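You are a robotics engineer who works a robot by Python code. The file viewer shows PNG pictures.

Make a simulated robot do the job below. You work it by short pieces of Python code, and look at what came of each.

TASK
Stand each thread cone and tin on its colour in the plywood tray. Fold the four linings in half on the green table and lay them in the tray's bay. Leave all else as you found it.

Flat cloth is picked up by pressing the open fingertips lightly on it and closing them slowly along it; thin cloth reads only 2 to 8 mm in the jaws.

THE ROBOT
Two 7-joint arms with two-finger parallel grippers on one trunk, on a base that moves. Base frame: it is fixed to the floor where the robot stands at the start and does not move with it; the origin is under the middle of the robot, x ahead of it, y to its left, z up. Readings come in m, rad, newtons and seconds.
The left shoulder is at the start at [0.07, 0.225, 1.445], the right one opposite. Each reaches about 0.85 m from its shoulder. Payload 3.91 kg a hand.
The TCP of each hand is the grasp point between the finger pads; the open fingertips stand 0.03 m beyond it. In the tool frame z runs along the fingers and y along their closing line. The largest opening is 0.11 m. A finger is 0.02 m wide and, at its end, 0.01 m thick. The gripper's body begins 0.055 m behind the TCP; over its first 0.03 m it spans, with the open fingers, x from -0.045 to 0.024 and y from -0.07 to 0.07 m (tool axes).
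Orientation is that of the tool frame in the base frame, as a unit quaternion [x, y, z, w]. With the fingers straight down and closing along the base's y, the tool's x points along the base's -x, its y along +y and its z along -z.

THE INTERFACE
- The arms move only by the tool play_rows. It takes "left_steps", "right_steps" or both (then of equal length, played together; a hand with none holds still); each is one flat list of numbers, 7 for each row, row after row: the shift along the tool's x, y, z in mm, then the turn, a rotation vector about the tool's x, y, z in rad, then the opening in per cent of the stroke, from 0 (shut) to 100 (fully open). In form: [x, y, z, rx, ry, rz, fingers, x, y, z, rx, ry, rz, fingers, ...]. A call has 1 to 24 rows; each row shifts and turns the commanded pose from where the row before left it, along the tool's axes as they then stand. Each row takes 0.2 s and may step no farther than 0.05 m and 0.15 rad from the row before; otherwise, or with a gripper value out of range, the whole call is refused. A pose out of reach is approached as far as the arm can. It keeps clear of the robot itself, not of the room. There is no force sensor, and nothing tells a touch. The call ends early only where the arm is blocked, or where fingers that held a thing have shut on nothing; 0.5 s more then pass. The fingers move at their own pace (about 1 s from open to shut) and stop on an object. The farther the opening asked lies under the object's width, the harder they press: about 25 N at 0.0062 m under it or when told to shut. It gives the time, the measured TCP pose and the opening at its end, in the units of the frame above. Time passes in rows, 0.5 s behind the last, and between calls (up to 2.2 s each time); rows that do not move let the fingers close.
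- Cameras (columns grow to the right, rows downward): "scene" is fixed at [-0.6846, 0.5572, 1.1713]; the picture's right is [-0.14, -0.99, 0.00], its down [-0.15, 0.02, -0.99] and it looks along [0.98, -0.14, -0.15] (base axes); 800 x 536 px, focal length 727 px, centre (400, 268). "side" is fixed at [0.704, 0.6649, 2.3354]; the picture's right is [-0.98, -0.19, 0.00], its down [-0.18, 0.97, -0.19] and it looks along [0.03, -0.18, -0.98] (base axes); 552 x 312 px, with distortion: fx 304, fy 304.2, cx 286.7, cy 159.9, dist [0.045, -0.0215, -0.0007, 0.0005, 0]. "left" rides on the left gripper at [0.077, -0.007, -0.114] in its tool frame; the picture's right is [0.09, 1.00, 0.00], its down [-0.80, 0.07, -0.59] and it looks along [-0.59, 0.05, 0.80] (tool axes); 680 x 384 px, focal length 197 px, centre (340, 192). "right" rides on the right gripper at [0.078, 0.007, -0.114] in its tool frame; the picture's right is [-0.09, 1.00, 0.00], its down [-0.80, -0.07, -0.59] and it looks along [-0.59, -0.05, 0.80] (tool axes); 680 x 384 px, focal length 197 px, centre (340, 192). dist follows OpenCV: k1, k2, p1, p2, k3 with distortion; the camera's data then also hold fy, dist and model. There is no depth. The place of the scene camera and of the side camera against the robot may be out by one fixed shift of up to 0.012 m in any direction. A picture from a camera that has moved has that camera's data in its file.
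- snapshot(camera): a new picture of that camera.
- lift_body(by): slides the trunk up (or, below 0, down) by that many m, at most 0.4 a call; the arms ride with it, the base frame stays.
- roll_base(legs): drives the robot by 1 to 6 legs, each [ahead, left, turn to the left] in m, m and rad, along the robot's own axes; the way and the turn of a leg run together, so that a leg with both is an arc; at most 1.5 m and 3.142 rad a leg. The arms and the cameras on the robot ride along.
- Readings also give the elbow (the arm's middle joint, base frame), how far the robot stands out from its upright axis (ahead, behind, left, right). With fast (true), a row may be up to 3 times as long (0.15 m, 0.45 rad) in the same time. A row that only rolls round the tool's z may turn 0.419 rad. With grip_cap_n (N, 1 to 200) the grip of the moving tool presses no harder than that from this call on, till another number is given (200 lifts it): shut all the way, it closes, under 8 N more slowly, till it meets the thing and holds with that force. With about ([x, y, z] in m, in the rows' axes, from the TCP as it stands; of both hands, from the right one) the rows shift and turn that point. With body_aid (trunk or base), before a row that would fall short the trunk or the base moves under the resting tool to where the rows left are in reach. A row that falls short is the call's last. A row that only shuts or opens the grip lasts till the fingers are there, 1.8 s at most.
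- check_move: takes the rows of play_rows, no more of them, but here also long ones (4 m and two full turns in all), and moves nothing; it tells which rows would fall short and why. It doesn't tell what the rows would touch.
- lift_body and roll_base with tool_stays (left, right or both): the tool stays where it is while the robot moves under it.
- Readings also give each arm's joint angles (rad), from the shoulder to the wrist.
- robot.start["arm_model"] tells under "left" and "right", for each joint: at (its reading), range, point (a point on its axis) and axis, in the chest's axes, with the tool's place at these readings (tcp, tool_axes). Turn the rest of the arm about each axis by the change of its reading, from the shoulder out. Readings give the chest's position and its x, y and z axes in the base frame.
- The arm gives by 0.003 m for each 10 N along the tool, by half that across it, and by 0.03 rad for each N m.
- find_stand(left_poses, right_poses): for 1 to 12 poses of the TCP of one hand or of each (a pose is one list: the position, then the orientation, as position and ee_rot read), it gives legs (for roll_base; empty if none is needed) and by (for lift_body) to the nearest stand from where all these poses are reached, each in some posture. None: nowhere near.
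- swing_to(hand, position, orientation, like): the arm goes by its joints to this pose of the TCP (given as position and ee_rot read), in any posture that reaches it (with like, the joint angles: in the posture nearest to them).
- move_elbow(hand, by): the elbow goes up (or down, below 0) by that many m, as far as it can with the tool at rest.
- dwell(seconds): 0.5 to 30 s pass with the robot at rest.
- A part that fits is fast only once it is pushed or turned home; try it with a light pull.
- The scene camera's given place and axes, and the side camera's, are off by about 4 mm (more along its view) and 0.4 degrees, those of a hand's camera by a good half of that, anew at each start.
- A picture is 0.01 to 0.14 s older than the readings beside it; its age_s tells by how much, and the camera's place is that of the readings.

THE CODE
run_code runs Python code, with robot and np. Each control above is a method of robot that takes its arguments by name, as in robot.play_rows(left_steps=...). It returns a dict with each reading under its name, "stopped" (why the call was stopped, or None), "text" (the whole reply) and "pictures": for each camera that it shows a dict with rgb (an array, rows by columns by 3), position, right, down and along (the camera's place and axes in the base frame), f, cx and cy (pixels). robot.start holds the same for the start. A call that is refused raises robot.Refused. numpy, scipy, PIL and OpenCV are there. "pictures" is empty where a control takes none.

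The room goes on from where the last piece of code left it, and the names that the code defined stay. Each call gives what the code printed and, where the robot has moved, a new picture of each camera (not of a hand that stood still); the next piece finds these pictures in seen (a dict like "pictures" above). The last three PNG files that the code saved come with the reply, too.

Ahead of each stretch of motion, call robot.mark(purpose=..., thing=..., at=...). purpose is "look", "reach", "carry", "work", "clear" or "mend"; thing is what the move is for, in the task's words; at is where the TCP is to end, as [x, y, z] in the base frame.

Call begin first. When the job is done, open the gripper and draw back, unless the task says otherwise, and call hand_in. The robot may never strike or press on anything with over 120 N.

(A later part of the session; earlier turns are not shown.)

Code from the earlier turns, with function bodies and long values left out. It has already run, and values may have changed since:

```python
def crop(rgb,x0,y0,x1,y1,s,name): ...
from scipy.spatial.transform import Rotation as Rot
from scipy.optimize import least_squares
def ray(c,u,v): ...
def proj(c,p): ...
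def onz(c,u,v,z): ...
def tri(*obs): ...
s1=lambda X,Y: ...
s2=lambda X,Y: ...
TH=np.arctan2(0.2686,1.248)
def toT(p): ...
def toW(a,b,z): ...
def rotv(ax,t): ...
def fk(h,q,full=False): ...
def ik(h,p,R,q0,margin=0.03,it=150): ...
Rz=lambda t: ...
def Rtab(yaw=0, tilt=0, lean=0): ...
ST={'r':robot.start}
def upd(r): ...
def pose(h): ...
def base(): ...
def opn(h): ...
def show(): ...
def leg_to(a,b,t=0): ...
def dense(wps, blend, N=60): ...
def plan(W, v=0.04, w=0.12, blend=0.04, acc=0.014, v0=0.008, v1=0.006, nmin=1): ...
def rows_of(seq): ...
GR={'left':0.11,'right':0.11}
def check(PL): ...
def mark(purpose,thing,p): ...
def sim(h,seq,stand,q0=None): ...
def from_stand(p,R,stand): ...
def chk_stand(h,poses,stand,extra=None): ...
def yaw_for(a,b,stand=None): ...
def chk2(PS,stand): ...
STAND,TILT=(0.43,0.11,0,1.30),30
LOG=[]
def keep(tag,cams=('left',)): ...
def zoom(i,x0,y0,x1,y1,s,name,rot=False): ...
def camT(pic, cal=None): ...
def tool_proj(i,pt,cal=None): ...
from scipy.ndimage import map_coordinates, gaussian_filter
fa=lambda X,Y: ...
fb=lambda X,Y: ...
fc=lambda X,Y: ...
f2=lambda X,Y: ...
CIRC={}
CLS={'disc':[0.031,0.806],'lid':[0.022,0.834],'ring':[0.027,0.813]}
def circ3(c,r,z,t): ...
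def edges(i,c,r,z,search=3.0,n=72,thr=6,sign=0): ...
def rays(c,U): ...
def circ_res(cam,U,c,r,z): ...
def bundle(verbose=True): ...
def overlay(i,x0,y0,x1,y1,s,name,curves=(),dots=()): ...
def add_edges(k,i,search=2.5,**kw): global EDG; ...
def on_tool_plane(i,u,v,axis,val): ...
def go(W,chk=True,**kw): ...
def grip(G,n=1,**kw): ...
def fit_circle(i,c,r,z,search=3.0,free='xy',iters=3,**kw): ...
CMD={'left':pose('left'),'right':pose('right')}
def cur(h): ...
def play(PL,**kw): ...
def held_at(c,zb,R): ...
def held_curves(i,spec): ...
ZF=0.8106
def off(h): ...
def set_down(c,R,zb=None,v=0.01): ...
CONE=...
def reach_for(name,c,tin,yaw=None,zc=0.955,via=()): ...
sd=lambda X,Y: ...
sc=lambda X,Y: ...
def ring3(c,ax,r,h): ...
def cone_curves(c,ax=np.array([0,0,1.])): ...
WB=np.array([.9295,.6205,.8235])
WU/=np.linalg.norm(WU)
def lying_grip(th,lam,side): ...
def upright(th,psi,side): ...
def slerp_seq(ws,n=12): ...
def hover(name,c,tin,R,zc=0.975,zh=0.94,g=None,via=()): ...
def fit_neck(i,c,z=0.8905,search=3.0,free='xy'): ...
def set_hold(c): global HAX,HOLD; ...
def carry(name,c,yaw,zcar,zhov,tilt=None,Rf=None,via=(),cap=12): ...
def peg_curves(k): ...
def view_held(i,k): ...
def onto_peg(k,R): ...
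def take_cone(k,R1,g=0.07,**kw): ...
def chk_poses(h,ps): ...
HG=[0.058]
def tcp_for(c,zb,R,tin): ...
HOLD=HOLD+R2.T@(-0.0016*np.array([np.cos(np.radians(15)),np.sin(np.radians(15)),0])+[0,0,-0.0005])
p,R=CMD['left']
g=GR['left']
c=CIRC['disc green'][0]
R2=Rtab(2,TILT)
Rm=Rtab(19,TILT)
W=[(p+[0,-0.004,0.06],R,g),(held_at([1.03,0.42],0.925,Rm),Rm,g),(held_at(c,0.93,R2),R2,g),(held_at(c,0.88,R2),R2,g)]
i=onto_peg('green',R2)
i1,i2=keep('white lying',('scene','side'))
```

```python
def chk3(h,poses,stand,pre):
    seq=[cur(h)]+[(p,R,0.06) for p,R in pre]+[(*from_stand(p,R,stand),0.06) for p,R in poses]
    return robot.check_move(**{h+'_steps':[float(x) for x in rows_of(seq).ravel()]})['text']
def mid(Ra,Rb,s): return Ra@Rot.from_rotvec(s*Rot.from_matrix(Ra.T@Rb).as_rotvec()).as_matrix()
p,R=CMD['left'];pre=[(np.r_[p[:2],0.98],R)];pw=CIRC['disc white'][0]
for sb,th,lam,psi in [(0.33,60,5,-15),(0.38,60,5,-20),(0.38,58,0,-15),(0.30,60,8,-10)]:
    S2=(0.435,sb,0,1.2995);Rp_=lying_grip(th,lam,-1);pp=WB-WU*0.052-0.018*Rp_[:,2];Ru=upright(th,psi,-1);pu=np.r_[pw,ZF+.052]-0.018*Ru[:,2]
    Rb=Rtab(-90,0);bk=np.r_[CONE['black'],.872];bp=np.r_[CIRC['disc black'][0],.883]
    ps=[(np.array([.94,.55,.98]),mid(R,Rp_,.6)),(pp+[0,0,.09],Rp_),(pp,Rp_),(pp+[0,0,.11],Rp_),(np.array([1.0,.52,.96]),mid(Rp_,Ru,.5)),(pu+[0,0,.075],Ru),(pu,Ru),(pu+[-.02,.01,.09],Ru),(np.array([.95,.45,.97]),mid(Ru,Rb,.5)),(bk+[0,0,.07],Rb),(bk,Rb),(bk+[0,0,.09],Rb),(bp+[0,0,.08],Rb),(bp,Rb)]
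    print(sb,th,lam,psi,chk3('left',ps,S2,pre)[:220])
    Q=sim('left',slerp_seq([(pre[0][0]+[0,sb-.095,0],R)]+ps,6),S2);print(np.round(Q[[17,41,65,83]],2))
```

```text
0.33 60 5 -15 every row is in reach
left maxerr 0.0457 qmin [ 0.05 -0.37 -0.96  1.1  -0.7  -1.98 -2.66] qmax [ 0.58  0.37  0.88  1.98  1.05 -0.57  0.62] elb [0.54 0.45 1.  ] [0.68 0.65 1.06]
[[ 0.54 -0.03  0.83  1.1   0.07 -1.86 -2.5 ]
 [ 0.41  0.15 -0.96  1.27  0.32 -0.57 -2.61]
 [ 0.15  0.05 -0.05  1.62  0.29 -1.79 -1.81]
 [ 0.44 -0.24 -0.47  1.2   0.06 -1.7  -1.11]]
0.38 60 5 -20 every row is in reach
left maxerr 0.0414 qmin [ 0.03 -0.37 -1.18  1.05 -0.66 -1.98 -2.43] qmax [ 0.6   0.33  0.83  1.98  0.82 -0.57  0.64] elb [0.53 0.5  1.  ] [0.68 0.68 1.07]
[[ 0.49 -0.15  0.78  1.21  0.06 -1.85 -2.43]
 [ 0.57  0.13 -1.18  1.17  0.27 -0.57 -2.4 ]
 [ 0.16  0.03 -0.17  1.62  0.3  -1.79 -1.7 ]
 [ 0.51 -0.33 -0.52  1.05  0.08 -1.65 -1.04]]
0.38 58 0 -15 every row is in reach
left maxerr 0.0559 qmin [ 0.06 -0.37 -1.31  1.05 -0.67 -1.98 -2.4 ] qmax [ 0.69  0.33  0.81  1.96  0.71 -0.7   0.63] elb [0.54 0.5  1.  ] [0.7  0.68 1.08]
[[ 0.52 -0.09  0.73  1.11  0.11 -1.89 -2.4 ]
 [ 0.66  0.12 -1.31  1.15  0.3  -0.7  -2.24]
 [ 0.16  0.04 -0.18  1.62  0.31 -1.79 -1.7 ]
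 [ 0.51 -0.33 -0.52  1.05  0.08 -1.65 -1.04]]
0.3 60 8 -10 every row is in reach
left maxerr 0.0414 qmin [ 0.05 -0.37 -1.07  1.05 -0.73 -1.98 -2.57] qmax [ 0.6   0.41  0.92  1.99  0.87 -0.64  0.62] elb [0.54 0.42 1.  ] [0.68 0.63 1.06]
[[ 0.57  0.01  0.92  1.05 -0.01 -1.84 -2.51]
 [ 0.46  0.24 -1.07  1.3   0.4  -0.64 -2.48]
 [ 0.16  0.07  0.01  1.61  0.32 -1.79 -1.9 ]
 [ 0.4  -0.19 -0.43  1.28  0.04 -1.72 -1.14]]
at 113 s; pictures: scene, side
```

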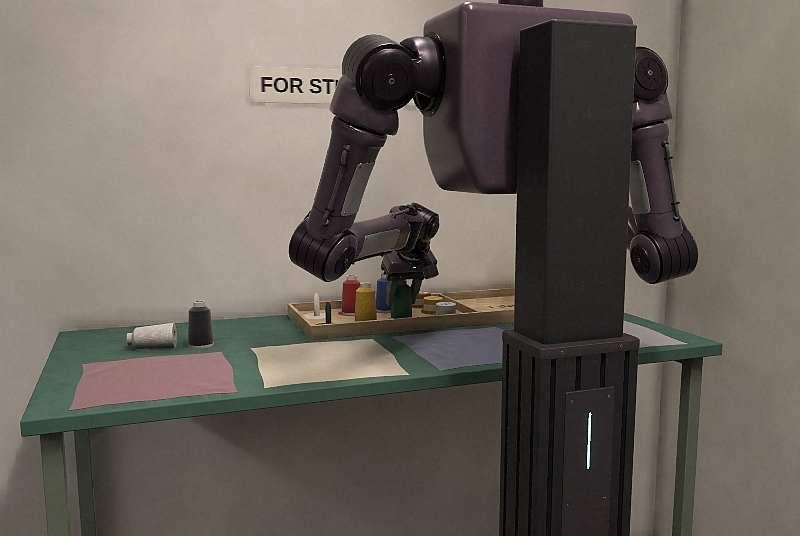

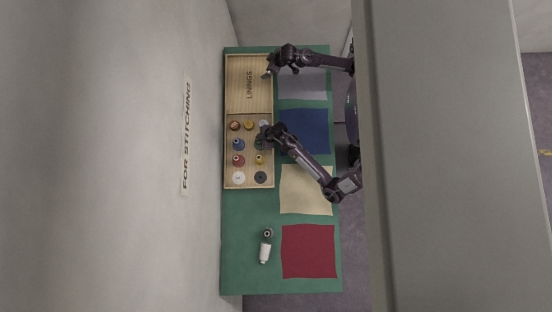

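```python
def roll(a,b,t=0,**kw):
    b0=base();r=upd(robot.roll_base(legs=[leg_to(a,b,t)],**kw));b1=base();M=Rz(b1[2]-b0[2])
    for h in CMD:
        if kw.get('tool_stays') in(h,'both'): continue
        CMD[h]=(M@(CMD[h][0]-[b0[0],b0[1],0])+[b1[0],b1[1],0],M@CMD[h][1])
    print('rolled',np.round(b1,4),r['stopped'],'off',{h:np.round(off(h)*1000,1) for h in CMD})
    if r['stopped']: raise RuntimeError('stopped')
def lift(by,**kw):
    z0=ST['r']['chest position'][2];r=upd(robot.lift_body(by=by,**kw));dz=r['chest position'][2]-z0
    for h in CMD:
        if kw.get('tool_stays') in(h,'both'): continue
        CMD[h]=(CMD[h][0]+[0,0,dz],CMD[h][1])
    print('lifted',dz,r['stopped'],'off',{h:np.round(off(h)*1000,1) for h in CMD})
THW=57;S2=(0.435,0.345,0,1.2995)
Rp_=lying_grip(THW,0,-1);pp=WB-WU*0.056-0.017*Rp_[:,2];Ru=upright(THW,-16,-1);pu=np.r_[pw,ZF+.056]-0.017*Ru[:,2]
p,R=CMD['left'];pre=[(np.r_[p[:2],0.965],R)]
ps=[(np.array([.97,.55,.965]),Rtab(-40,24)),(pp+[0,0.02,.085],mid(Rtab(-40,24),Rp_,.85)),(pp+[0,0,.05],Rp_),(pp,Rp_),(pp+[0,0,.05],Rp_),(np.array([1.02,.60,.95]),mid(Rp_,Ru,.35)),(pu+[0,0.1,.085],mid(Rp_,Ru,.85)),(pu+[0,0,.075],Ru),(pu,Ru)]
t=chk3('left',ps,S2,pre);print(t);Q=sim('left',slerp_seq([(pre[0][0]+[0,S2[1]-.095,0],R)]+ps,6),S2);print(np.round(Q[5::6],2))
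assert t.startswith('every')
mark('clear','green cone',pre[0][0]);grip({'left':0.063})
go({'left':[(*pre[0],0.063)]},v=0.028)
mark('mend','white cone',pp)
roll(*S2[:3]);show()
```

```text
every row is in reach
left maxerr 0.0283 qmin [ 0.11 -0.37 -0.95  1.   -0.74 -1.98 -2.63] qmax [ 0.6   0.18  0.85  1.88  0.27 -0.63  0.68] elb [0.55 0.47 1.01] [0.68 0.61 1.06]
[[ 0.3  -0.37  0.46  1.78 -0.53 -1.73 -0.61]
 [ 0.56 -0.03  0.74  1.25  0.19 -1.98 -2.35]
 [ 0.57 -0.02  0.73  1.12  0.17 -1.98 -2.47]
 [ 0.58 -0.    0.82  1.   -0.01 -1.89 -2.37]
 [ 0.6  -0.05  0.85  1.13 -0.13 -1.98 -2.24]
 [ 0.51 -0.19  0.47  1.45 -0.18 -1.77 -2.5 ]
 [ 0.29  0.14 -0.47  1.63 -0.1  -1.04 -2.5 ]
 [ 0.46  0.16 -0.9   1.47  0.22 -0.83 -2.63]
 [ 0.44  0.12 -0.95  1.26  0.27 -0.63 -2.6 ]]
grip {'left': 0.0625} None
left rows 5 err mm [-1.1 -0.8  0.7] rot [ 0.004 -0.     0.001] open 0.0625
rolled [0.4386 0.352  0.001 ] None off {'left': array([-4.3, -6.7,  0.6]), 'right': array([-3. , -6.5, -0.8])}
left [0.9512 0.3756 0.9656] z [ 0.5003  0.0229 -0.8656] y [-0.0346  0.9994  0.0065] open 0.0625 q [ 0.32  0.21 -0.73  1.85 -0.06 -1.57  0.84] elb [0.6171 0.6241 1.024 ]
right [0.8893 0.0305 0.9787] z [ 0.4522 -0.2075 -0.8674] y [0.4233 0.906  0.004 ] open 0.11 q [-0.21  0.18  0.11  2.22 -0.   -1.54  0.41] elb [0.4672 0.0703 1.008 ]
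base [0.4386 0.352  0.001 ] chest z 1.3002 stopped None t 117.5
at 117 s; pictures: scene, right, left, side
```

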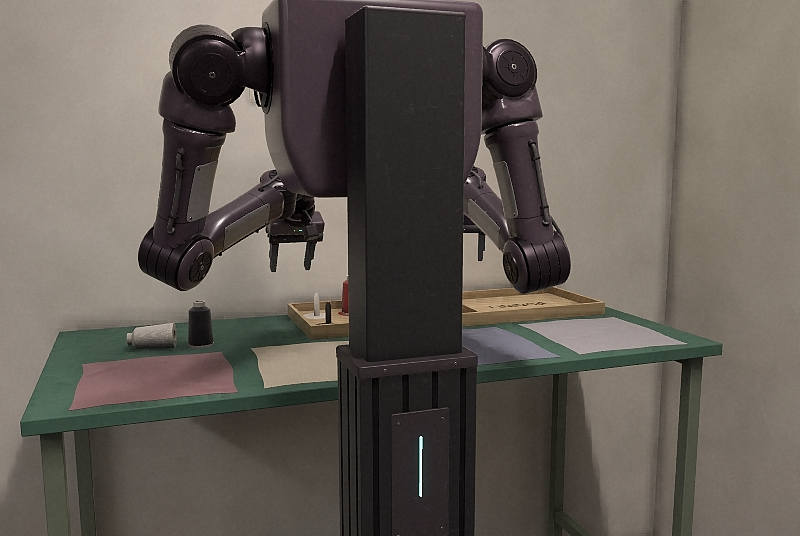

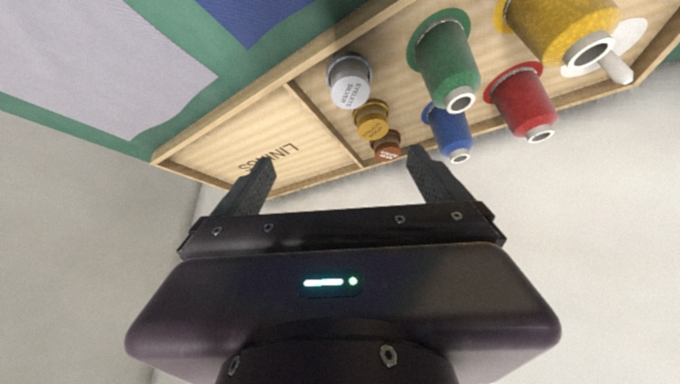

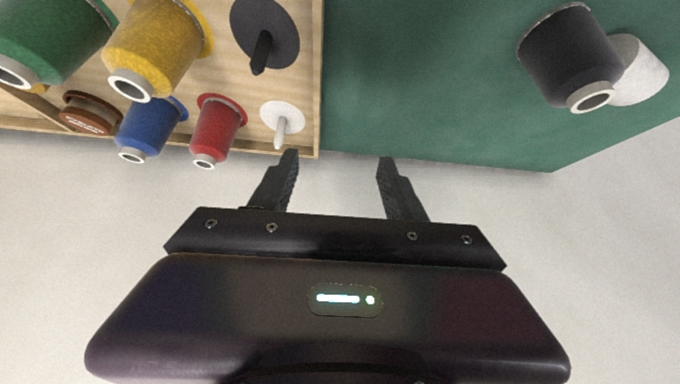

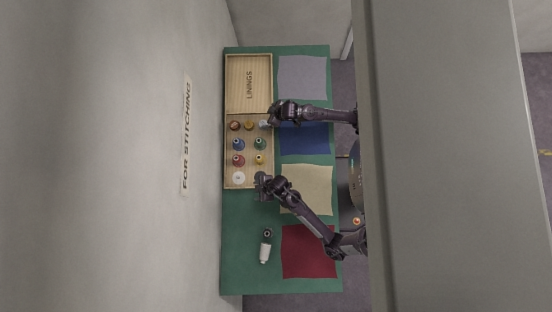

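```python
CMD['left']=(pose('left')[0]-[-0.0011,-0.0008,0.0007],pose('left')[1]);CMD['right']=pose('right')
i,ir=keep('stand2',('left','right'))
for k in('black','white'): print(k,fit_circle(i,CIRC['disc '+k][0],*CLS['disc'],search=4)[:2],CIRC['disc '+k][0])
print(fit_neck(i,CONE['black'])[:2],CONE['black'],toT(ST['r']['chest position']))
def base():
    r=ST['r'];p=toT(r['chest position']);ax=np.array(r['chest axes']);return p[0],p[1],r['robot x, y, heading'][2]-TH
print(ST['r']['chest axes'],ST['r']['robot x, y, heading'],TH)
p,R=CMD['left']
for cz in(1.34,1.36):
    S2=(*base(),cz)
    ps=[(np.array([1.0,.56,.975]),Rtab(-35,22)),(pp+[0,0.015,.085],mid(Rtab(-35,22),Rp_,.85)),(pp+[0,0,.05],Rp_),(pp,Rp_),(pp+[0,0,.05],Rp_),(np.array([1.02,.62,.945]),mid(Rp_,Ru,.35)),(pu+[0,0.1,.085],mid(Rp_,Ru,.85)),(pu+[0,0,.075],Ru),(pu,Ru)]
    print(cz,chk3('left',ps,S2,[]));Q=sim('left',slerp_seq([(p+[0,0,cz-1.3],R)]+ps,6),S2);print(np.round(Q[5::6],2))
```

```text
black (array([0.9539, 0.2975, 0.8108, 0.0326]), 0.07) [0.9539 0.2975]
white (array([1.0638, 0.2973, 0.8108, 0.0326]), 0.25) [1.0638 0.2973]
(array([0.9202, 0.5703, 0.8905, 0.0078]), 0.13) [0.9206 0.5705] [0.4426 0.3471 1.3002]
[[0.9778, 0.2094, -0.0027], [-0.2094, 0.9778, 0.0029], [0.0033, -0.0022, 1.0]] [0.3547, 0.4364, 0.213] 0.2119905963287489
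1.34 left hand would fall short: row 1, 2, 3, 4, 5, 6, 7 (row 1: the arm would meet the robot's body; short by 0.064 m and 0.227 rad; another posture of the arm reaches the last pose; with body_aid the robot looks for a place from which the rows are in reach)
left maxerr 0.0023 qmin [ 0.12 -0.35 -0.94  0.88 -0.95 -1.98 -2.68] qmax [ 0.67  0.17  1.17  1.85  0.3  -0.52  0.63] elb [0.56 0.48 1.05] [0.7  0.61 1.12]
[[ 0.33 -0.26  0.44  1.62 -0.7  -1.63 -0.32]
 [ 0.55 -0.07  0.84  1.24  0.   -1.98 -2.23]
 [ 0.56 -0.04  0.84  1.08 -0.06 -1.94 -2.33]
 [ 0.57  0.02  0.86  0.88 -0.07 -1.79 -2.35]
 [ 0.56 -0.04  0.84  1.08 -0.06 -1.94 -2.33]
 [ 0.47 -0.17  0.55  1.38 -0.28 -1.68 -2.48]
 [ 0.26  0.16 -0.52  1.57 -0.04 -0.94 -2.51]
 [ 0.41  0.13 -0.91  1.38  0.28 -0.72 -2.68]
 [ 0.4   0.07 -0.94  1.13  0.3  -0.52 -2.63]]
1.36 every row is in reach
left maxerr 0.0002 qmin [ 0.11 -0.31 -1.23  0.61 -1.08 -1.98 -2.34] qmax [ 0.69  0.36  1.25  1.85  0.3  -0.53  0.63] elb [0.56 0.49 1.07] [0.71 0.66 1.13]
[[ 0.3  -0.22  0.42  1.58 -0.73 -1.57 -0.27]
 [ 0.66 -0.06  1.16  1.08 -0.77 -1.98 -1.67]
 [ 0.64  0.03  1.08  0.86 -0.79 -1.9  -1.75]
 [ 0.61  0.16  0.94  0.61 -0.7  -1.67 -1.81]
 [ 0.64  0.03  1.09  0.86 -0.8  -1.9  -1.74]
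 [ 0.54 -0.07  0.66  1.17 -1.08 -1.6  -1.79]
 [ 0.42  0.36 -0.77  1.52 -0.15 -0.87 -2.11]
 [ 0.58  0.23 -1.17  1.33  0.24 -0.73 -2.34]
 [ 0.56  0.13 -1.23  1.05  0.3  -0.53 -2.31]]
at 117 s; pictures: scene, side
```

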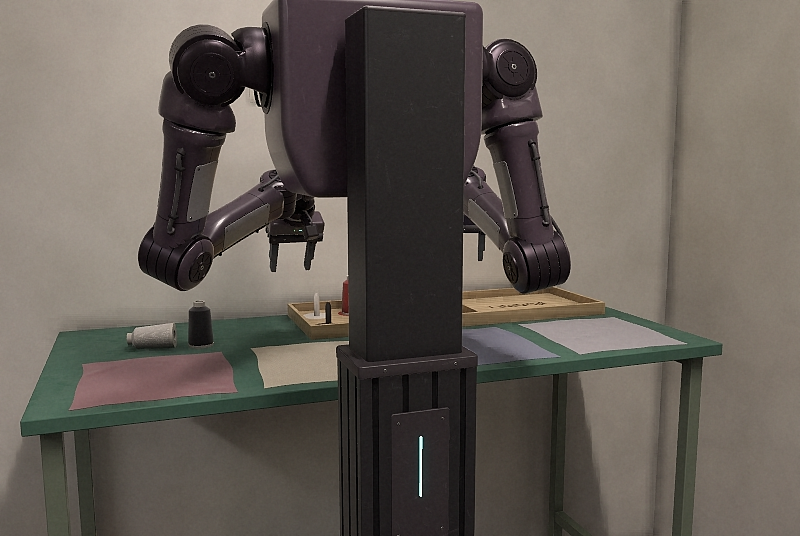

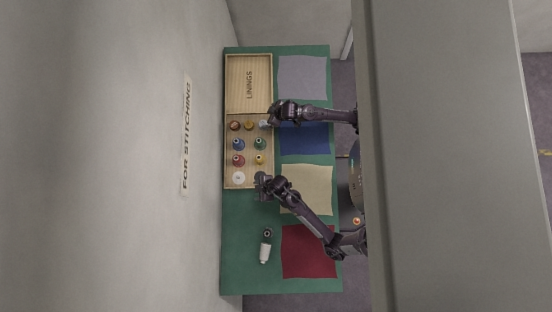

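```python
def base():
    r=ST['r'];p=toT(r['chest position']);ax=np.array(r['chest axes']);return p[0],p[1],np.arctan2(ax[0,1],ax[0,0])-TH
lift(0.06)
g=0.066;Rv=Rtab(-35,22)
W=[(np.array([1.0,.56,.97]),Rv,g),(pp+[0,0.012,.088],mid(Rv,Rp_,.8),g),(pp+[0,0,.055],Rp_,g)]
go({'left':W},v=[0.035,0.03,0.02],blend=[0.05,0.02],acc=0.01,w=0.12)
i=keep('white hover')[0];show()
overlay(i,240,30,440,220,6,'a.png',cone_curves(WB,-WU))
```

```text
lifted 0.059800000000000075 None off {'left': array([-1.3,  2. ,  0.3]), 'right': array([0.6, 2.6, 0.2])}
left hand would fall short: row 9, 10, 11, 12, 13, 14, 15, 16, 17, 18, 19 (row 9: the arm would meet the robot's body; short by 0.006 m and 0.035 rad; another posture of the arm reaches the last pose; with body_aid the robot looks for a place from which the rows are in reach)
Traceback (most recent call last):
  File "code49", line 7, in <module>
    go({'left':W},v=[0.035,0.03,0.02],blend=[0.05,0.02],acc=0.01,w=0.12)
    ~~^^^^^^^^^^^^^^^^^^^^^^^^^^^^^^^^^^^^^^^^^^^^^^^^^^^^^^^^^^^^^^^^^^
  File "code21", line 11, in go
    if not t.startswith('every'): print(t);raise RuntimeError('not in reach')
                                           ^^^^^^^^^^^^^^^^^^^^^^^^^^^^^^^^^^
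RuntimeError: not in reach
at 119 s; pictures: scene, right, left, side
```

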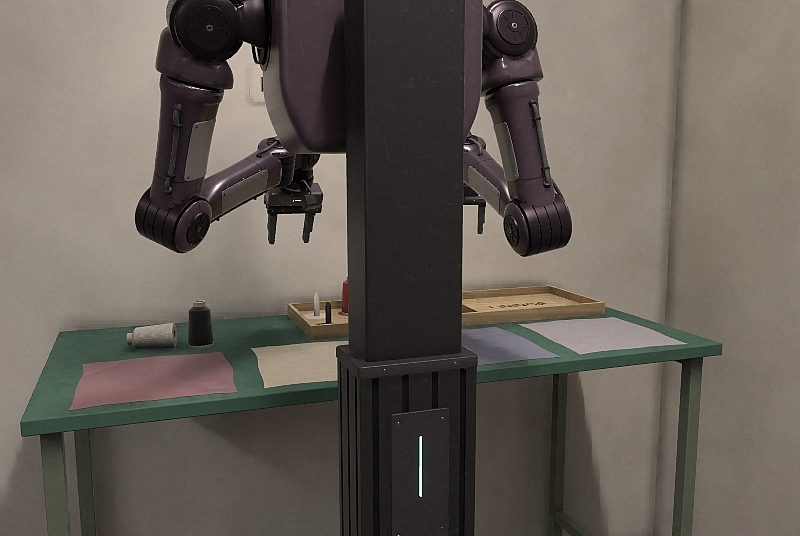

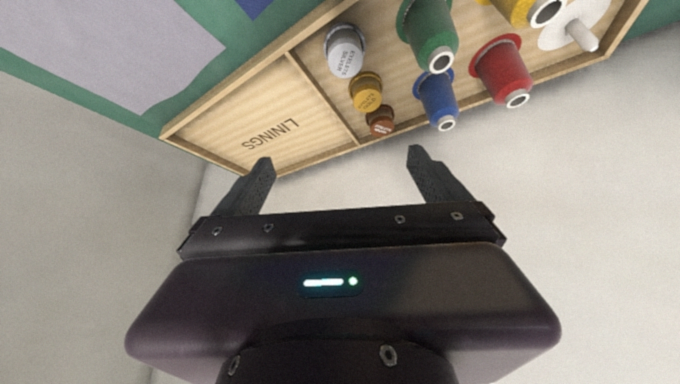

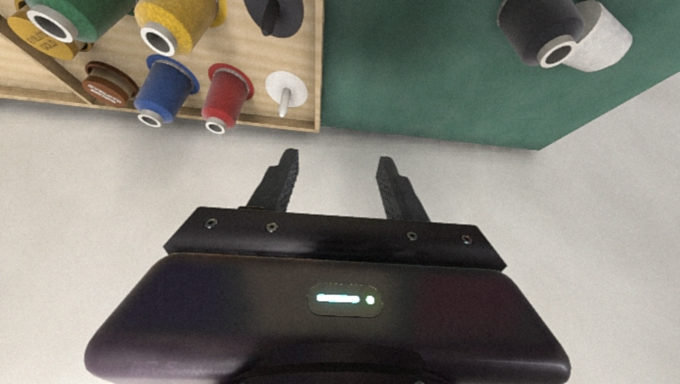

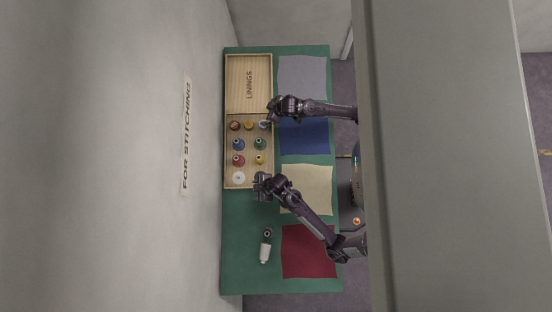

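```python
CMD['left']=(pose('left')[0]-[-0.0011,-0.0008,0.0007],pose('left')[1]);CMD['right']=pose('right')
def resync(o):
    for h in CMD: CMD[h]=(pose(h)[0]-o[h],pose(h)[1])
def roll(a,b,t=0,**kw):
    o={h:np.clip(off(h),-.002,.002) for h in CMD};r=upd(robot.roll_base(legs=[leg_to(a,b,t)],**kw));resync(o);print('rolled',np.round(base(),4),r['stopped'])
    if r['stopped']: raise RuntimeError('stopped')
def lift(by,**kw):
    o={h:np.clip(off(h),-.002,.002) for h in CMD};r=upd(robot.lift_body(by=by,**kw));resync(o);print('lifted',r['chest position'][2],r['stopped'])
ok=None
for pv,Rv in [((1.0,.55,.97),Rtab(0,26)@Rz(np.radians(70))),((1.02,.55,.96),Rtab(5,28)@Rz(np.radians(80))),((1.02,.55,.96),Rtab(-10,28)@Rz(np.radians(65)))]:
    W=[(np.array(pv),Rv,g),(pp+[0.01,0.0,.088],mid(Rv,Rp_,.75),g),(pp+[0,0,.055],Rp_,g)]
    PL=plan({'left':[cur('left')]+W},v=[0.035,0.03,0.02],blend=[0.05,0.02],acc=0.01,w=0.125);t=check(PL);print(len(PL['left']),t[:200]);Q=sim('left',PL['left'],(*base(),1.36))
    if t.startswith('every') and len(PL['left'])<=25: ok=PL;break
if ok:
    play(ok);i=keep('white hover')[0];show()
    overlay(i,240,30,440,220,6,'a.png',cone_curves(WB,-WU))
```

```text
25 every row is in reach
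left maxerr 0.0002 qmin [ 0.18 -0.21 -0.71  0.72 -1.44 -1.98 -1.43] qmax [ 0.71  0.2   1.27  1.83 -0.08 -1.32  0.84] elb [0.58 0.53 1.07] [0.71 0.62 1.14]
left rows 24 err mm [-0.4 -2.5  0.6] rot [-0.007  0.001  0.   ] open 0.0655
left [0.9407 0.6828 0.8905] z [-0.103  -0.5776 -0.8098] y [ 0.9843 -0.1766  0.0007] open 0.0655 q [ 0.68  0.02  1.2   0.84 -1.05 -1.98 -1.54] elb [0.7039 0.5993 1.132 ]
right [0.89   0.034  1.0394] z [ 0.4525 -0.207  -0.8674] y [0.4215 0.9068 0.0035] open 0.11 q [-0.21  0.18  0.12  2.22 -0.   -1.54  0.41] elb [0.4665 0.0714 1.068 ]
base [ 0.4436  0.3515 -0.0007] chest z 1.3603 stopped None t 124.7
at 125 s; pictures: scene, left, side, a.png
```

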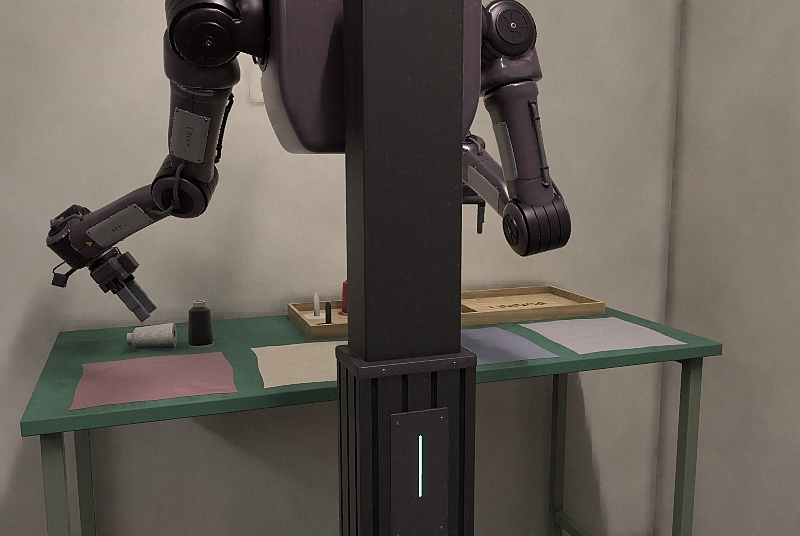

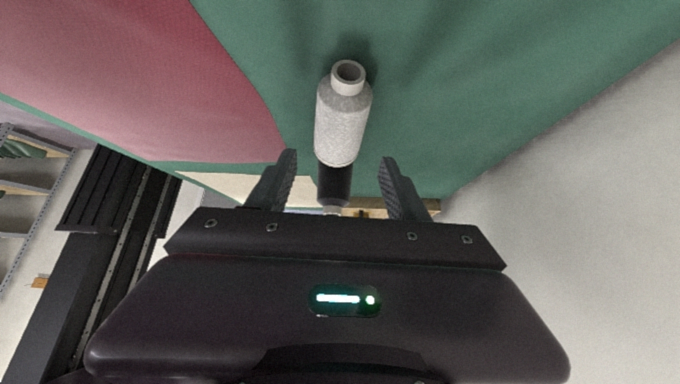

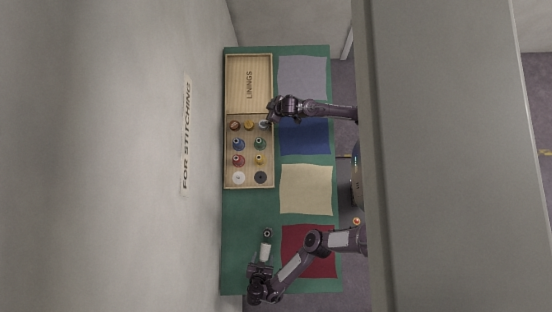

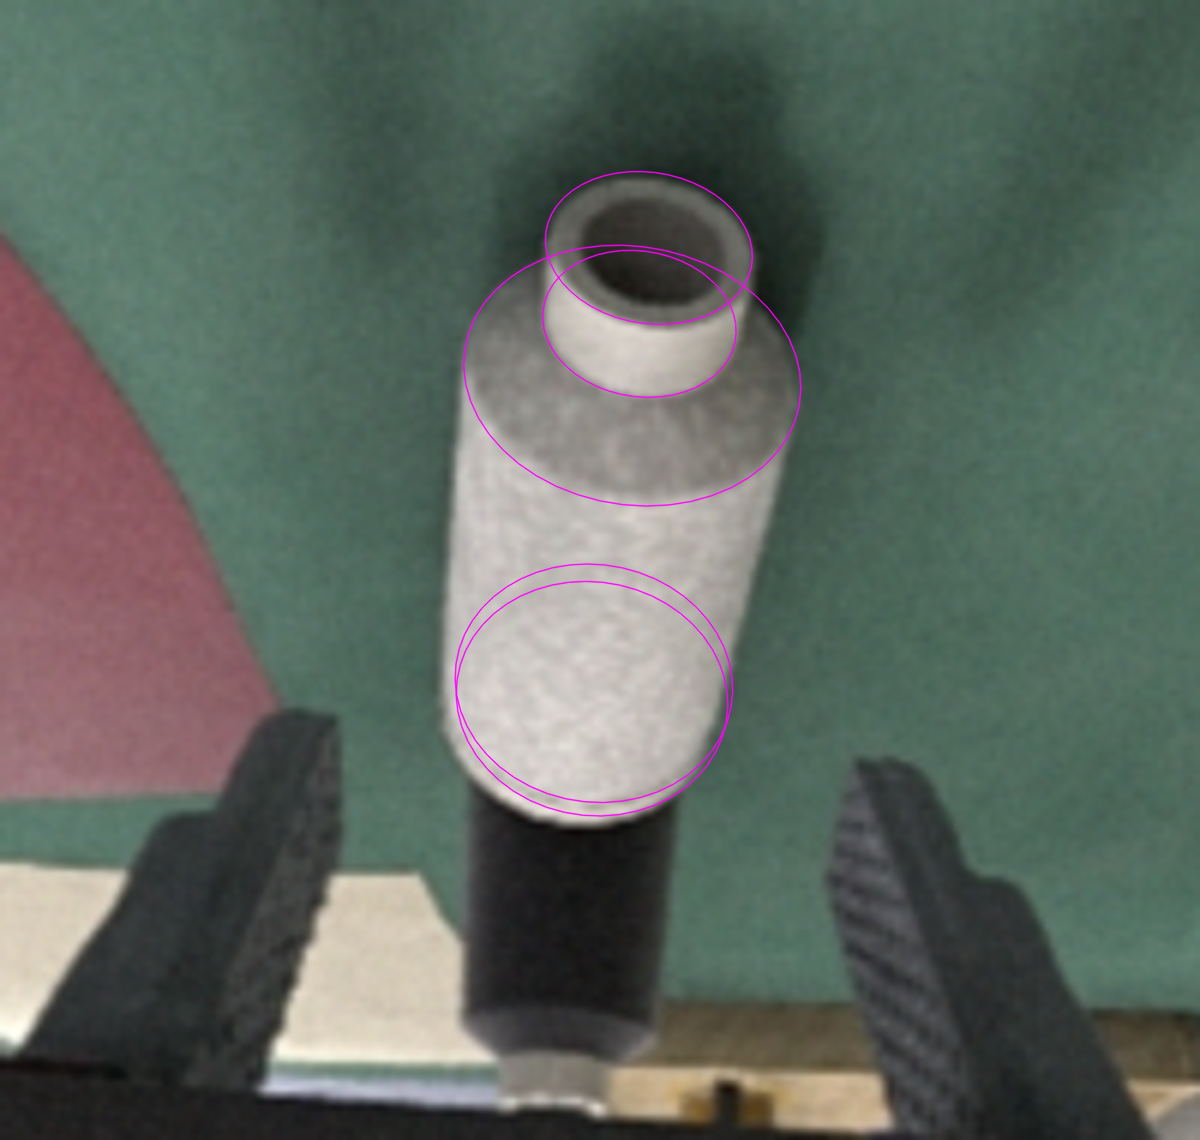

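```python
def cone_pts(cam,c,ax,use=('bore','side','base')):
    ax=ax/np.linalg.norm(ax);v=cam['position']-c;e1=v-ax*(v@ax);D=np.linalg.norm(e1);e1/=D;e2=np.cross(ax,e1);Pn=[];Tn=[]
    def rp(r,h,t): return c+ax*h+r*(np.cos(t)*e1+np.sin(t)*e2)
    if 'bore' in use:
        for t in np.linspace(0,2*np.pi,24,endpoint=False): Pn.append(rp(.008,.09,t));Tn.append(rp(.008,.09,t+.02))
    if 'side' in use:
        rr=lambda h:0.0249-(h-0.005)*0.0036/0.068
        t0=np.arccos(np.clip(rr(v@ax)/D,-1,1))
        for s in(1,-1):
            for h in np.linspace(.008,.07,14): Pn.append(rp(rr(h),h,s*t0));Tn.append(rp(rr(h+.001),h+.001,s*t0))
    if 'base' in use:
        for t in np.linspace(-1,1,15): Pn.append(rp(.025,0,t));Tn.append(rp(.025,0,t+.02))
    U=proj(cam,np.array(Pn));T=proj(cam,np.array(Tn))-U;T/=np.linalg.norm(T,axis=1)[:,None];return U,np.stack([T[:,1],-T[:,0]],1)
def fit_cone(i,c,ax,search=3,use=('bore','side','base'),vmax=400,prior=0.003):
    pic=LOG[i];cam=camT(pic);bl=gaussian_filter(pic['rgb'].astype(float),(0.6,0.6,0));ax=ax/np.linalg.norm(ax)
    u1=np.cross(ax,[0.3,0.5,0.2]);u1/=np.linalg.norm(u1);u2=np.cross(ax,u1);x=np.zeros(5)
    m=lambda x:(c+x[:3],ax+(u1*x[3]+u2*x[4])/0.09)
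    for it in range(4):
        U,Nn=cone_pts(cam,*m(x),use);sr=max(1.25,search/2**it);s=np.arange(-sr-.5,sr+.51,.25);E=np.full_like(U,np.nan)
        for k,(u,nn) in enumerate(zip(U,Nn)):
            q=u+s[:,None]*nn;pr=np.stack([map_coordinates(bl[...,j],[q[:,1]-.5,q[:,0]-.5],order=1) for j in range(3)],1)
            gq=np.linalg.norm(pr[4:]-pr[:-4],axis=1);j=gq.argmax()
            if gq[j]>8 and 0<j<len(gq)-1 and u[1]<vmax:
                lo,hi=max(0,j-3),min(len(gq),j+4);w=np.maximum(gq[lo:hi]-.6*gq[j],0);E[k]=u+nn*(s[2:-2][lo:hi]@w/w.sum())
        okk=~np.isnan(E[:,0])
        def f(y): V,N2=cone_pts(cam,*m(y),use);return np.r_[((E-V)*N2).sum(1)[okk],y/prior*0.5]
        r=least_squares(f,x,loss='cauchy',f_scale=0.4,x_scale=0.001);x=r.x
    cc,aa=m(x);return cc,aa/np.linalg.norm(aa),round(float(np.median(np.abs(r.fun[:-5]))),2),E[okk]
c,ax,e,E=fit_cone(i,WB,-WU,prior=0.0015);print(c,ax,e,WB,-WU)
overlay(i,240,30,440,220,5,'b.png',cone_curves(c,ax),[E])
assert np.linalg.norm(c-WB)<0.005
WB,WU=c,-ax
Rp_=lying_grip(THW,0,-1);pp=WB-WU*0.056-0.017*Rp_[:,2];print('lowest fingertip',(pp+Rp_@[0.01,0,0.03])[2])
go({'left':[(pp-off('left')*0.8,Rp_,GR['left'])]},v=0.014)
grip({'left':0.036},grip_cap_n=7.5);i=keep('white gripped')[0];show()
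c,ax,e,E=fit_cone(i,WB,-WU,prior=0.002,use=('bore','side'),vmax=160);print(c,ax,e)
overlay(i,240,50,440,230,5,'a.png',cone_curves(c,ax),[E])
```

```text
[0.927  0.621  0.8253] [ 0.2094  0.9763 -0.0549] 0.19 [0.9295 0.6205 0.8235] [ 0.1765  0.9833 -0.0437]
lowest fingertip 0.8058122410712049
left rows 5 err mm [-1.  -2.3  0.6] rot [-0.    -0.001  0.001] open 0.0655
grip {'left': 0.0424} None
left [0.9409 0.6852 0.8357] z [-0.126  -0.5789 -0.8056] y [ 0.9775 -0.2108 -0.0013] open 0.0424 q [ 0.63  0.2   0.94  0.52 -0.89 -1.66 -1.66] elb [0.6905 0.6513 1.133 ]
right [0.8899 0.0341 1.0395] z [ 0.4525 -0.207  -0.8674] y [0.4215 0.9068 0.0035] open 0.11 q [-0.21  0.18  0.11  2.22 -0.   -1.54  0.41] elb [0.4675 0.0712 1.068 ]
base [ 0.4433  0.3517 -0.0007] chest z 1.3603 stopped None t 128.8
[0.927  0.6238 0.826 ] [ 0.2079  0.9769 -0.0496] 0.07
at 129 s; pictures: scene, left, side, b.png, a.png
```

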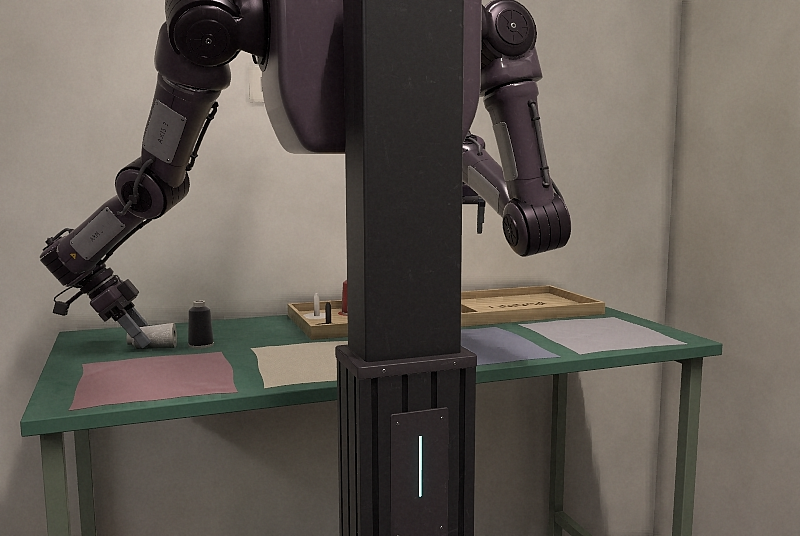

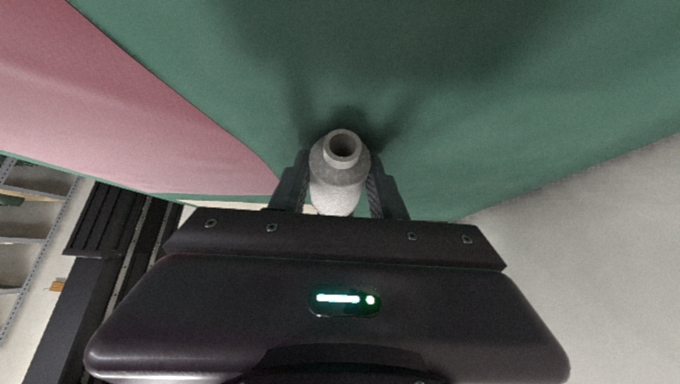

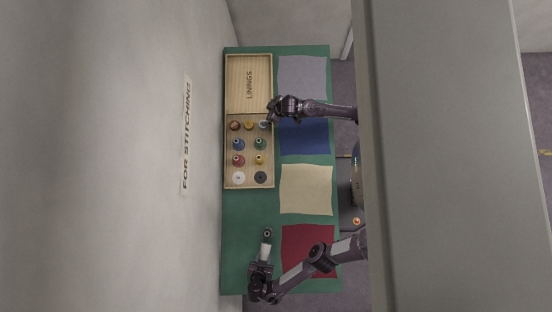

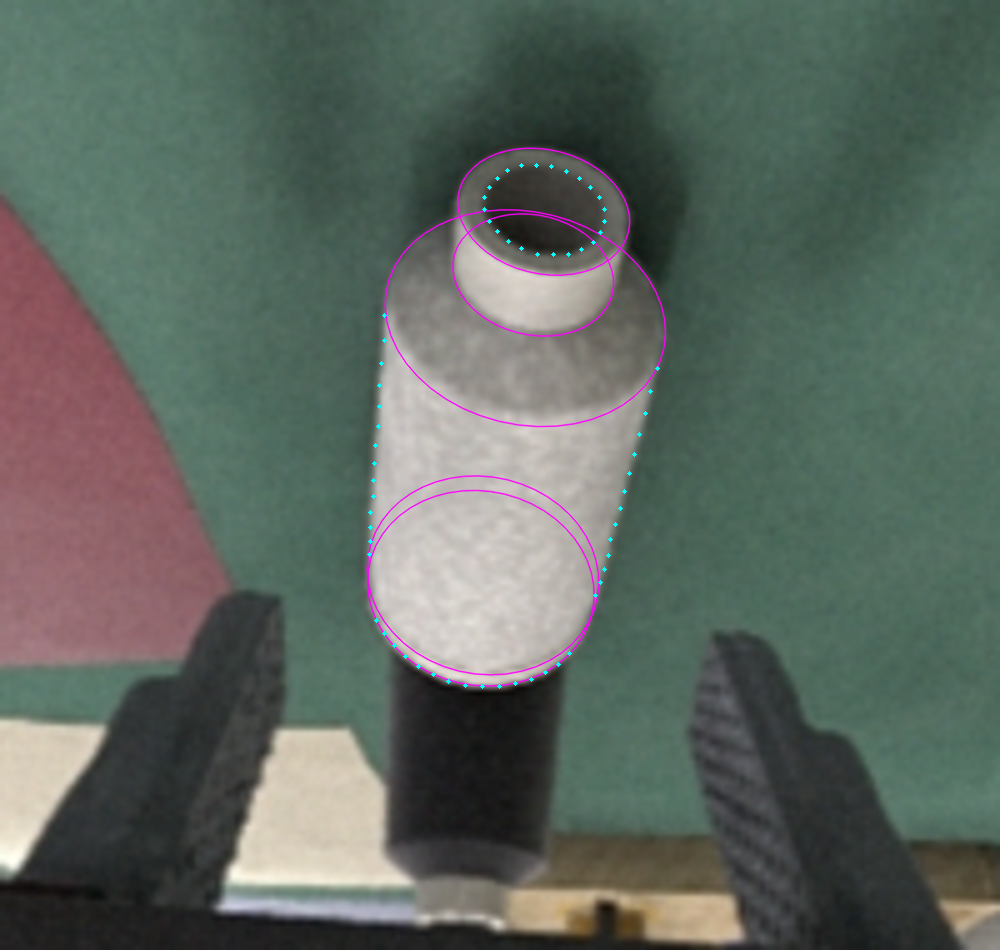

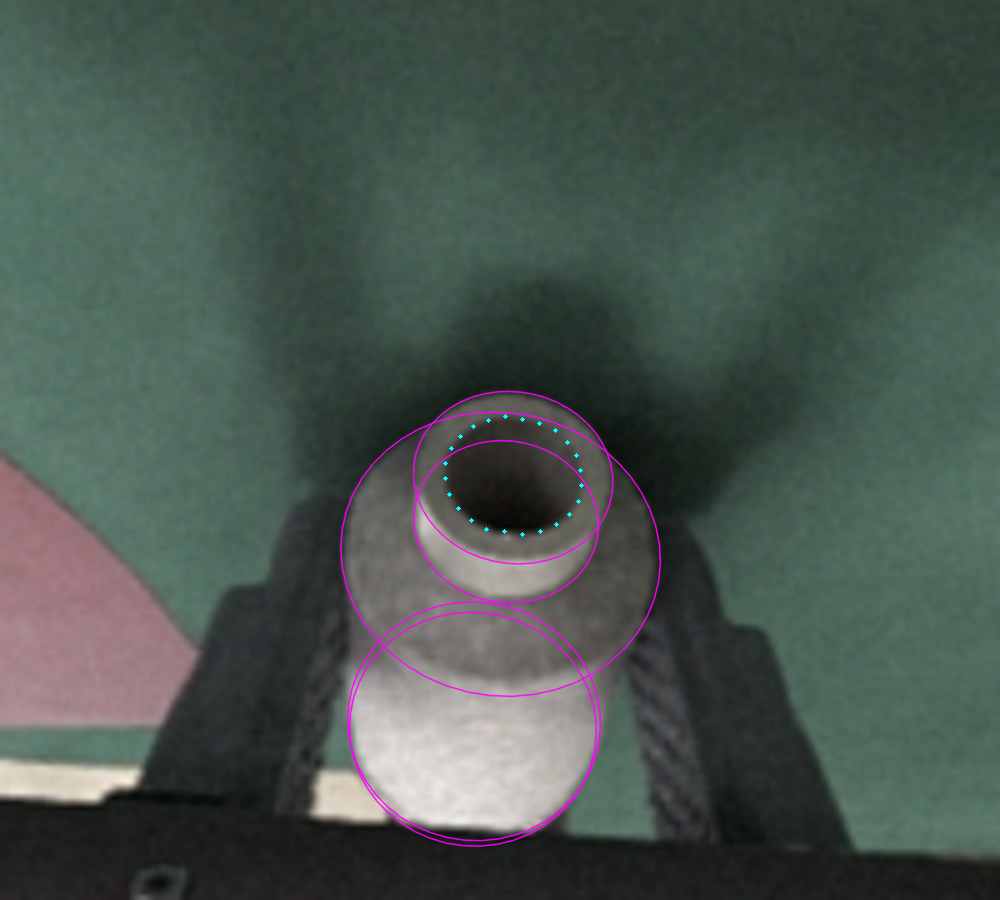

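```python
p,R=pose('left');HOLD=R.T@(WB-p);HAX=R.T@(-WU);print(HOLD,HAX)
def box(x0,x1,y0,y1,z0,z1,n=6): return np.stack(np.meshgrid(np.linspace(x0,x1,n),np.linspace(y0,y1,2*n+1),np.linspace(z0,z1,n)),-1).reshape(-1,3)
def hand_pts(g): return np.r_[box(-.045,.026,-.072,.072,-.085,-.055),box(-.04,.035,-.068,.068,-.115,-.085),box(.065,.10,-.025,.02,-.145,-.108,4),box(-.01,.01,g/2,g/2+.015,-.055,.03,4),box(-.01,.01,-g/2-.015,-g/2,-.055,.03,4),box(-.04,.04,-.05,.05,-.23,-.115,5)]
def clearance(seq,obst,held=True,g=0.046):
    H=hand_pts(g)
    if held: H=np.r_[H,np.concatenate([c_[::4] for c_ in cone_curves(HOLD,HAX)])]
    best={}
    for n,(p,R,_) in enumerate(seq):
        X=p+H@R.T
        for k,(c,r,top) in obst.items():
            d=np.hypot(np.maximum(np.linalg.norm(X[:,:2]-c,axis=1)-r,0),np.maximum(X[:,2]-top,0)).min()
            if k not in best or d<best[k][0]: best[k]=(round(float(d),3),n)
    return best
OB={'black cone':(CONE['black'],.022,.891),'yellow':(CIRC['disc yellow'][0],.022,.901),'red':(CIRC['disc red'][0],.022,.901),'black peg':(CIRC['disc black'][0],.006,.863)}
def align(Ru):
    a=Ru@HAX;v=np.cross(a,[0,0,1.]);return Rot.from_rotvec(v/np.linalg.norm(v)*np.arcsin(np.linalg.norm(v))).as_matrix()@Ru
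Ru=align(upright(THW,-16,-1));print(Ru@HAX,Ru[:,1]);g=GR['left'];p,R=CMD['left']
W=[(p+[0.003,0.003,0.055],R,g),(np.array([1.02,.64,.95]),mid(R,Ru,.35),g),(held_at(pw+[0,.12],0.90,Ru),mid(R,Ru,.85),g),(held_at(pw,0.897,Ru),Ru,g),(held_at(pw,0.88,Ru),Ru,g)]
PL=plan({'left':[cur('left')]+W},v=[0.022,0.035,0.04,0.035,0.018],blend=[0.02,0.05,0.05,0.03],acc=0.01,w=0.125);print(len(PL['left']),check(PL)[:200]);Q=sim('left',PL['left'],(*base(),1.36))
print(clearance(PL['left'],OB),clearance([(held_at(pw,ZF,Ru),Ru,0)],OB,g=0.062))
print(chk_poses('left',[(w[0],w[1]) for w in W]+[(held_at(pw,ZF,Ru),Ru)]))
```

```text
[-0.0467 -0.0001  0.0473] [ 0.8369 -0.001  -0.5474]
[ 0. -0.  1.] [-0.2756 -0.9613 -0.001 ]
25 every row is in reach
left maxerr 0.0001 qmin [ 0.3  -0.02 -1.19  0.47 -1.36 -1.92 -2.33] qmax [ 0.7   0.37  1.12  1.55  0.25 -0.72 -1.53] elb [0.61 0.58 1.09] [0.71 0.67 1.14]
{'black cone': (0.029, 6), 'yellow': (0.04, 24), 'red': (0.032, 24), 'black peg': (0.076, 24)} {'black cone': (0.154, 0), 'yellow': (0.018, 0), 'red': (0.014, 0), 'black peg': (0.013, 0)}
every row is in reach
at 129 s; pictures: scene, side
```

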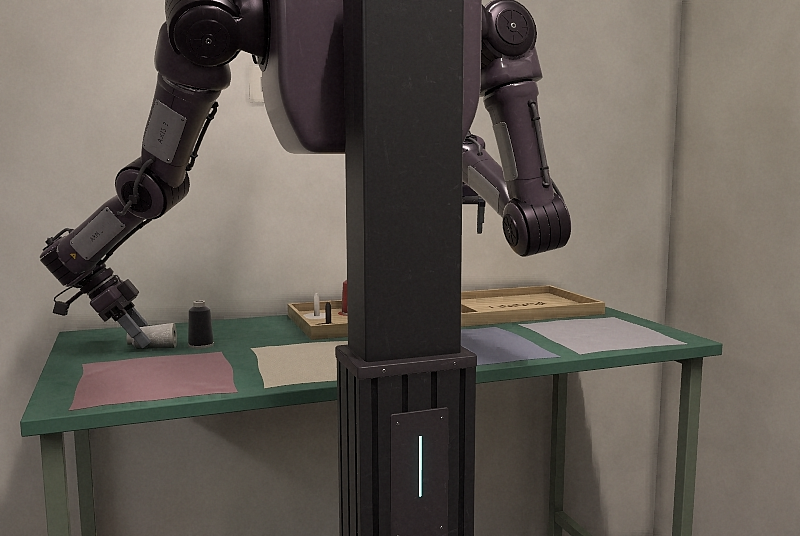

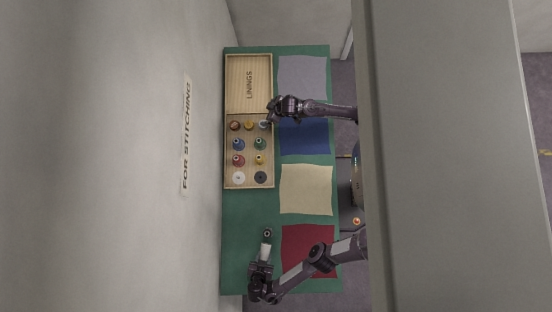

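```python
mark('carry','white cone',held_at(pw,ZF,Ru))
play(PL,grip_cap_n=15);i,i1,i2=keep('white over place',('left','scene','side'));show()
p,R=pose('left');print(p+R@HOLD,R@HAX)
c,ax,e,E=fit_cone(i,p+R@HOLD,R@HAX,prior=0.002,use=('bore',));print(c,ax,e)
overlay(i,240,50,440,230,5,'a.png',cone_curves(p+R@HOLD,R@HAX)+peg_curves('white'),[E])
overlay(i1,270,220,360,340,9,'b.png',cone_curves(p+R@HOLD,R@HAX)+peg_curves('white'))
overlay(i2,220,155,270,200,20,'c.png',cone_curves(p+R@HOLD,R@HAX))
```

```text
left rows 24 err mm [-1.5 -2.   1.4] rot [-0.003  0.004  0.002] open 0.0422
left [1.0488 0.299  0.9464] z [ 0.8026 -0.2305 -0.5501] y [-0.2739 -0.9618  0.0034] open 0.0422 q [ 0.57  0.22 -1.18  1.32  0.26 -0.74 -2.35] elb [0.6762 0.6227 1.116 ]
right [0.89   0.033  1.0391] z [ 0.4525 -0.207  -0.8674] y [0.4215 0.9068 0.0035] open 0.11 q [-0.21  0.18  0.11  2.22 -0.   -1.54  0.41] elb [0.4665 0.0714 1.068 ]
base [ 0.4435  0.3502 -0.0008] chest z 1.3608 stopped None t 134.7
[1.062  0.2951 0.8814] [0.0044 0.0033 1.    ]
[1.062  0.2955 0.884 ] [0.0004 0.0065 1.    ] 0.05
at 135 s; pictures: scene, left, side, a.png, b.png, c.png
```

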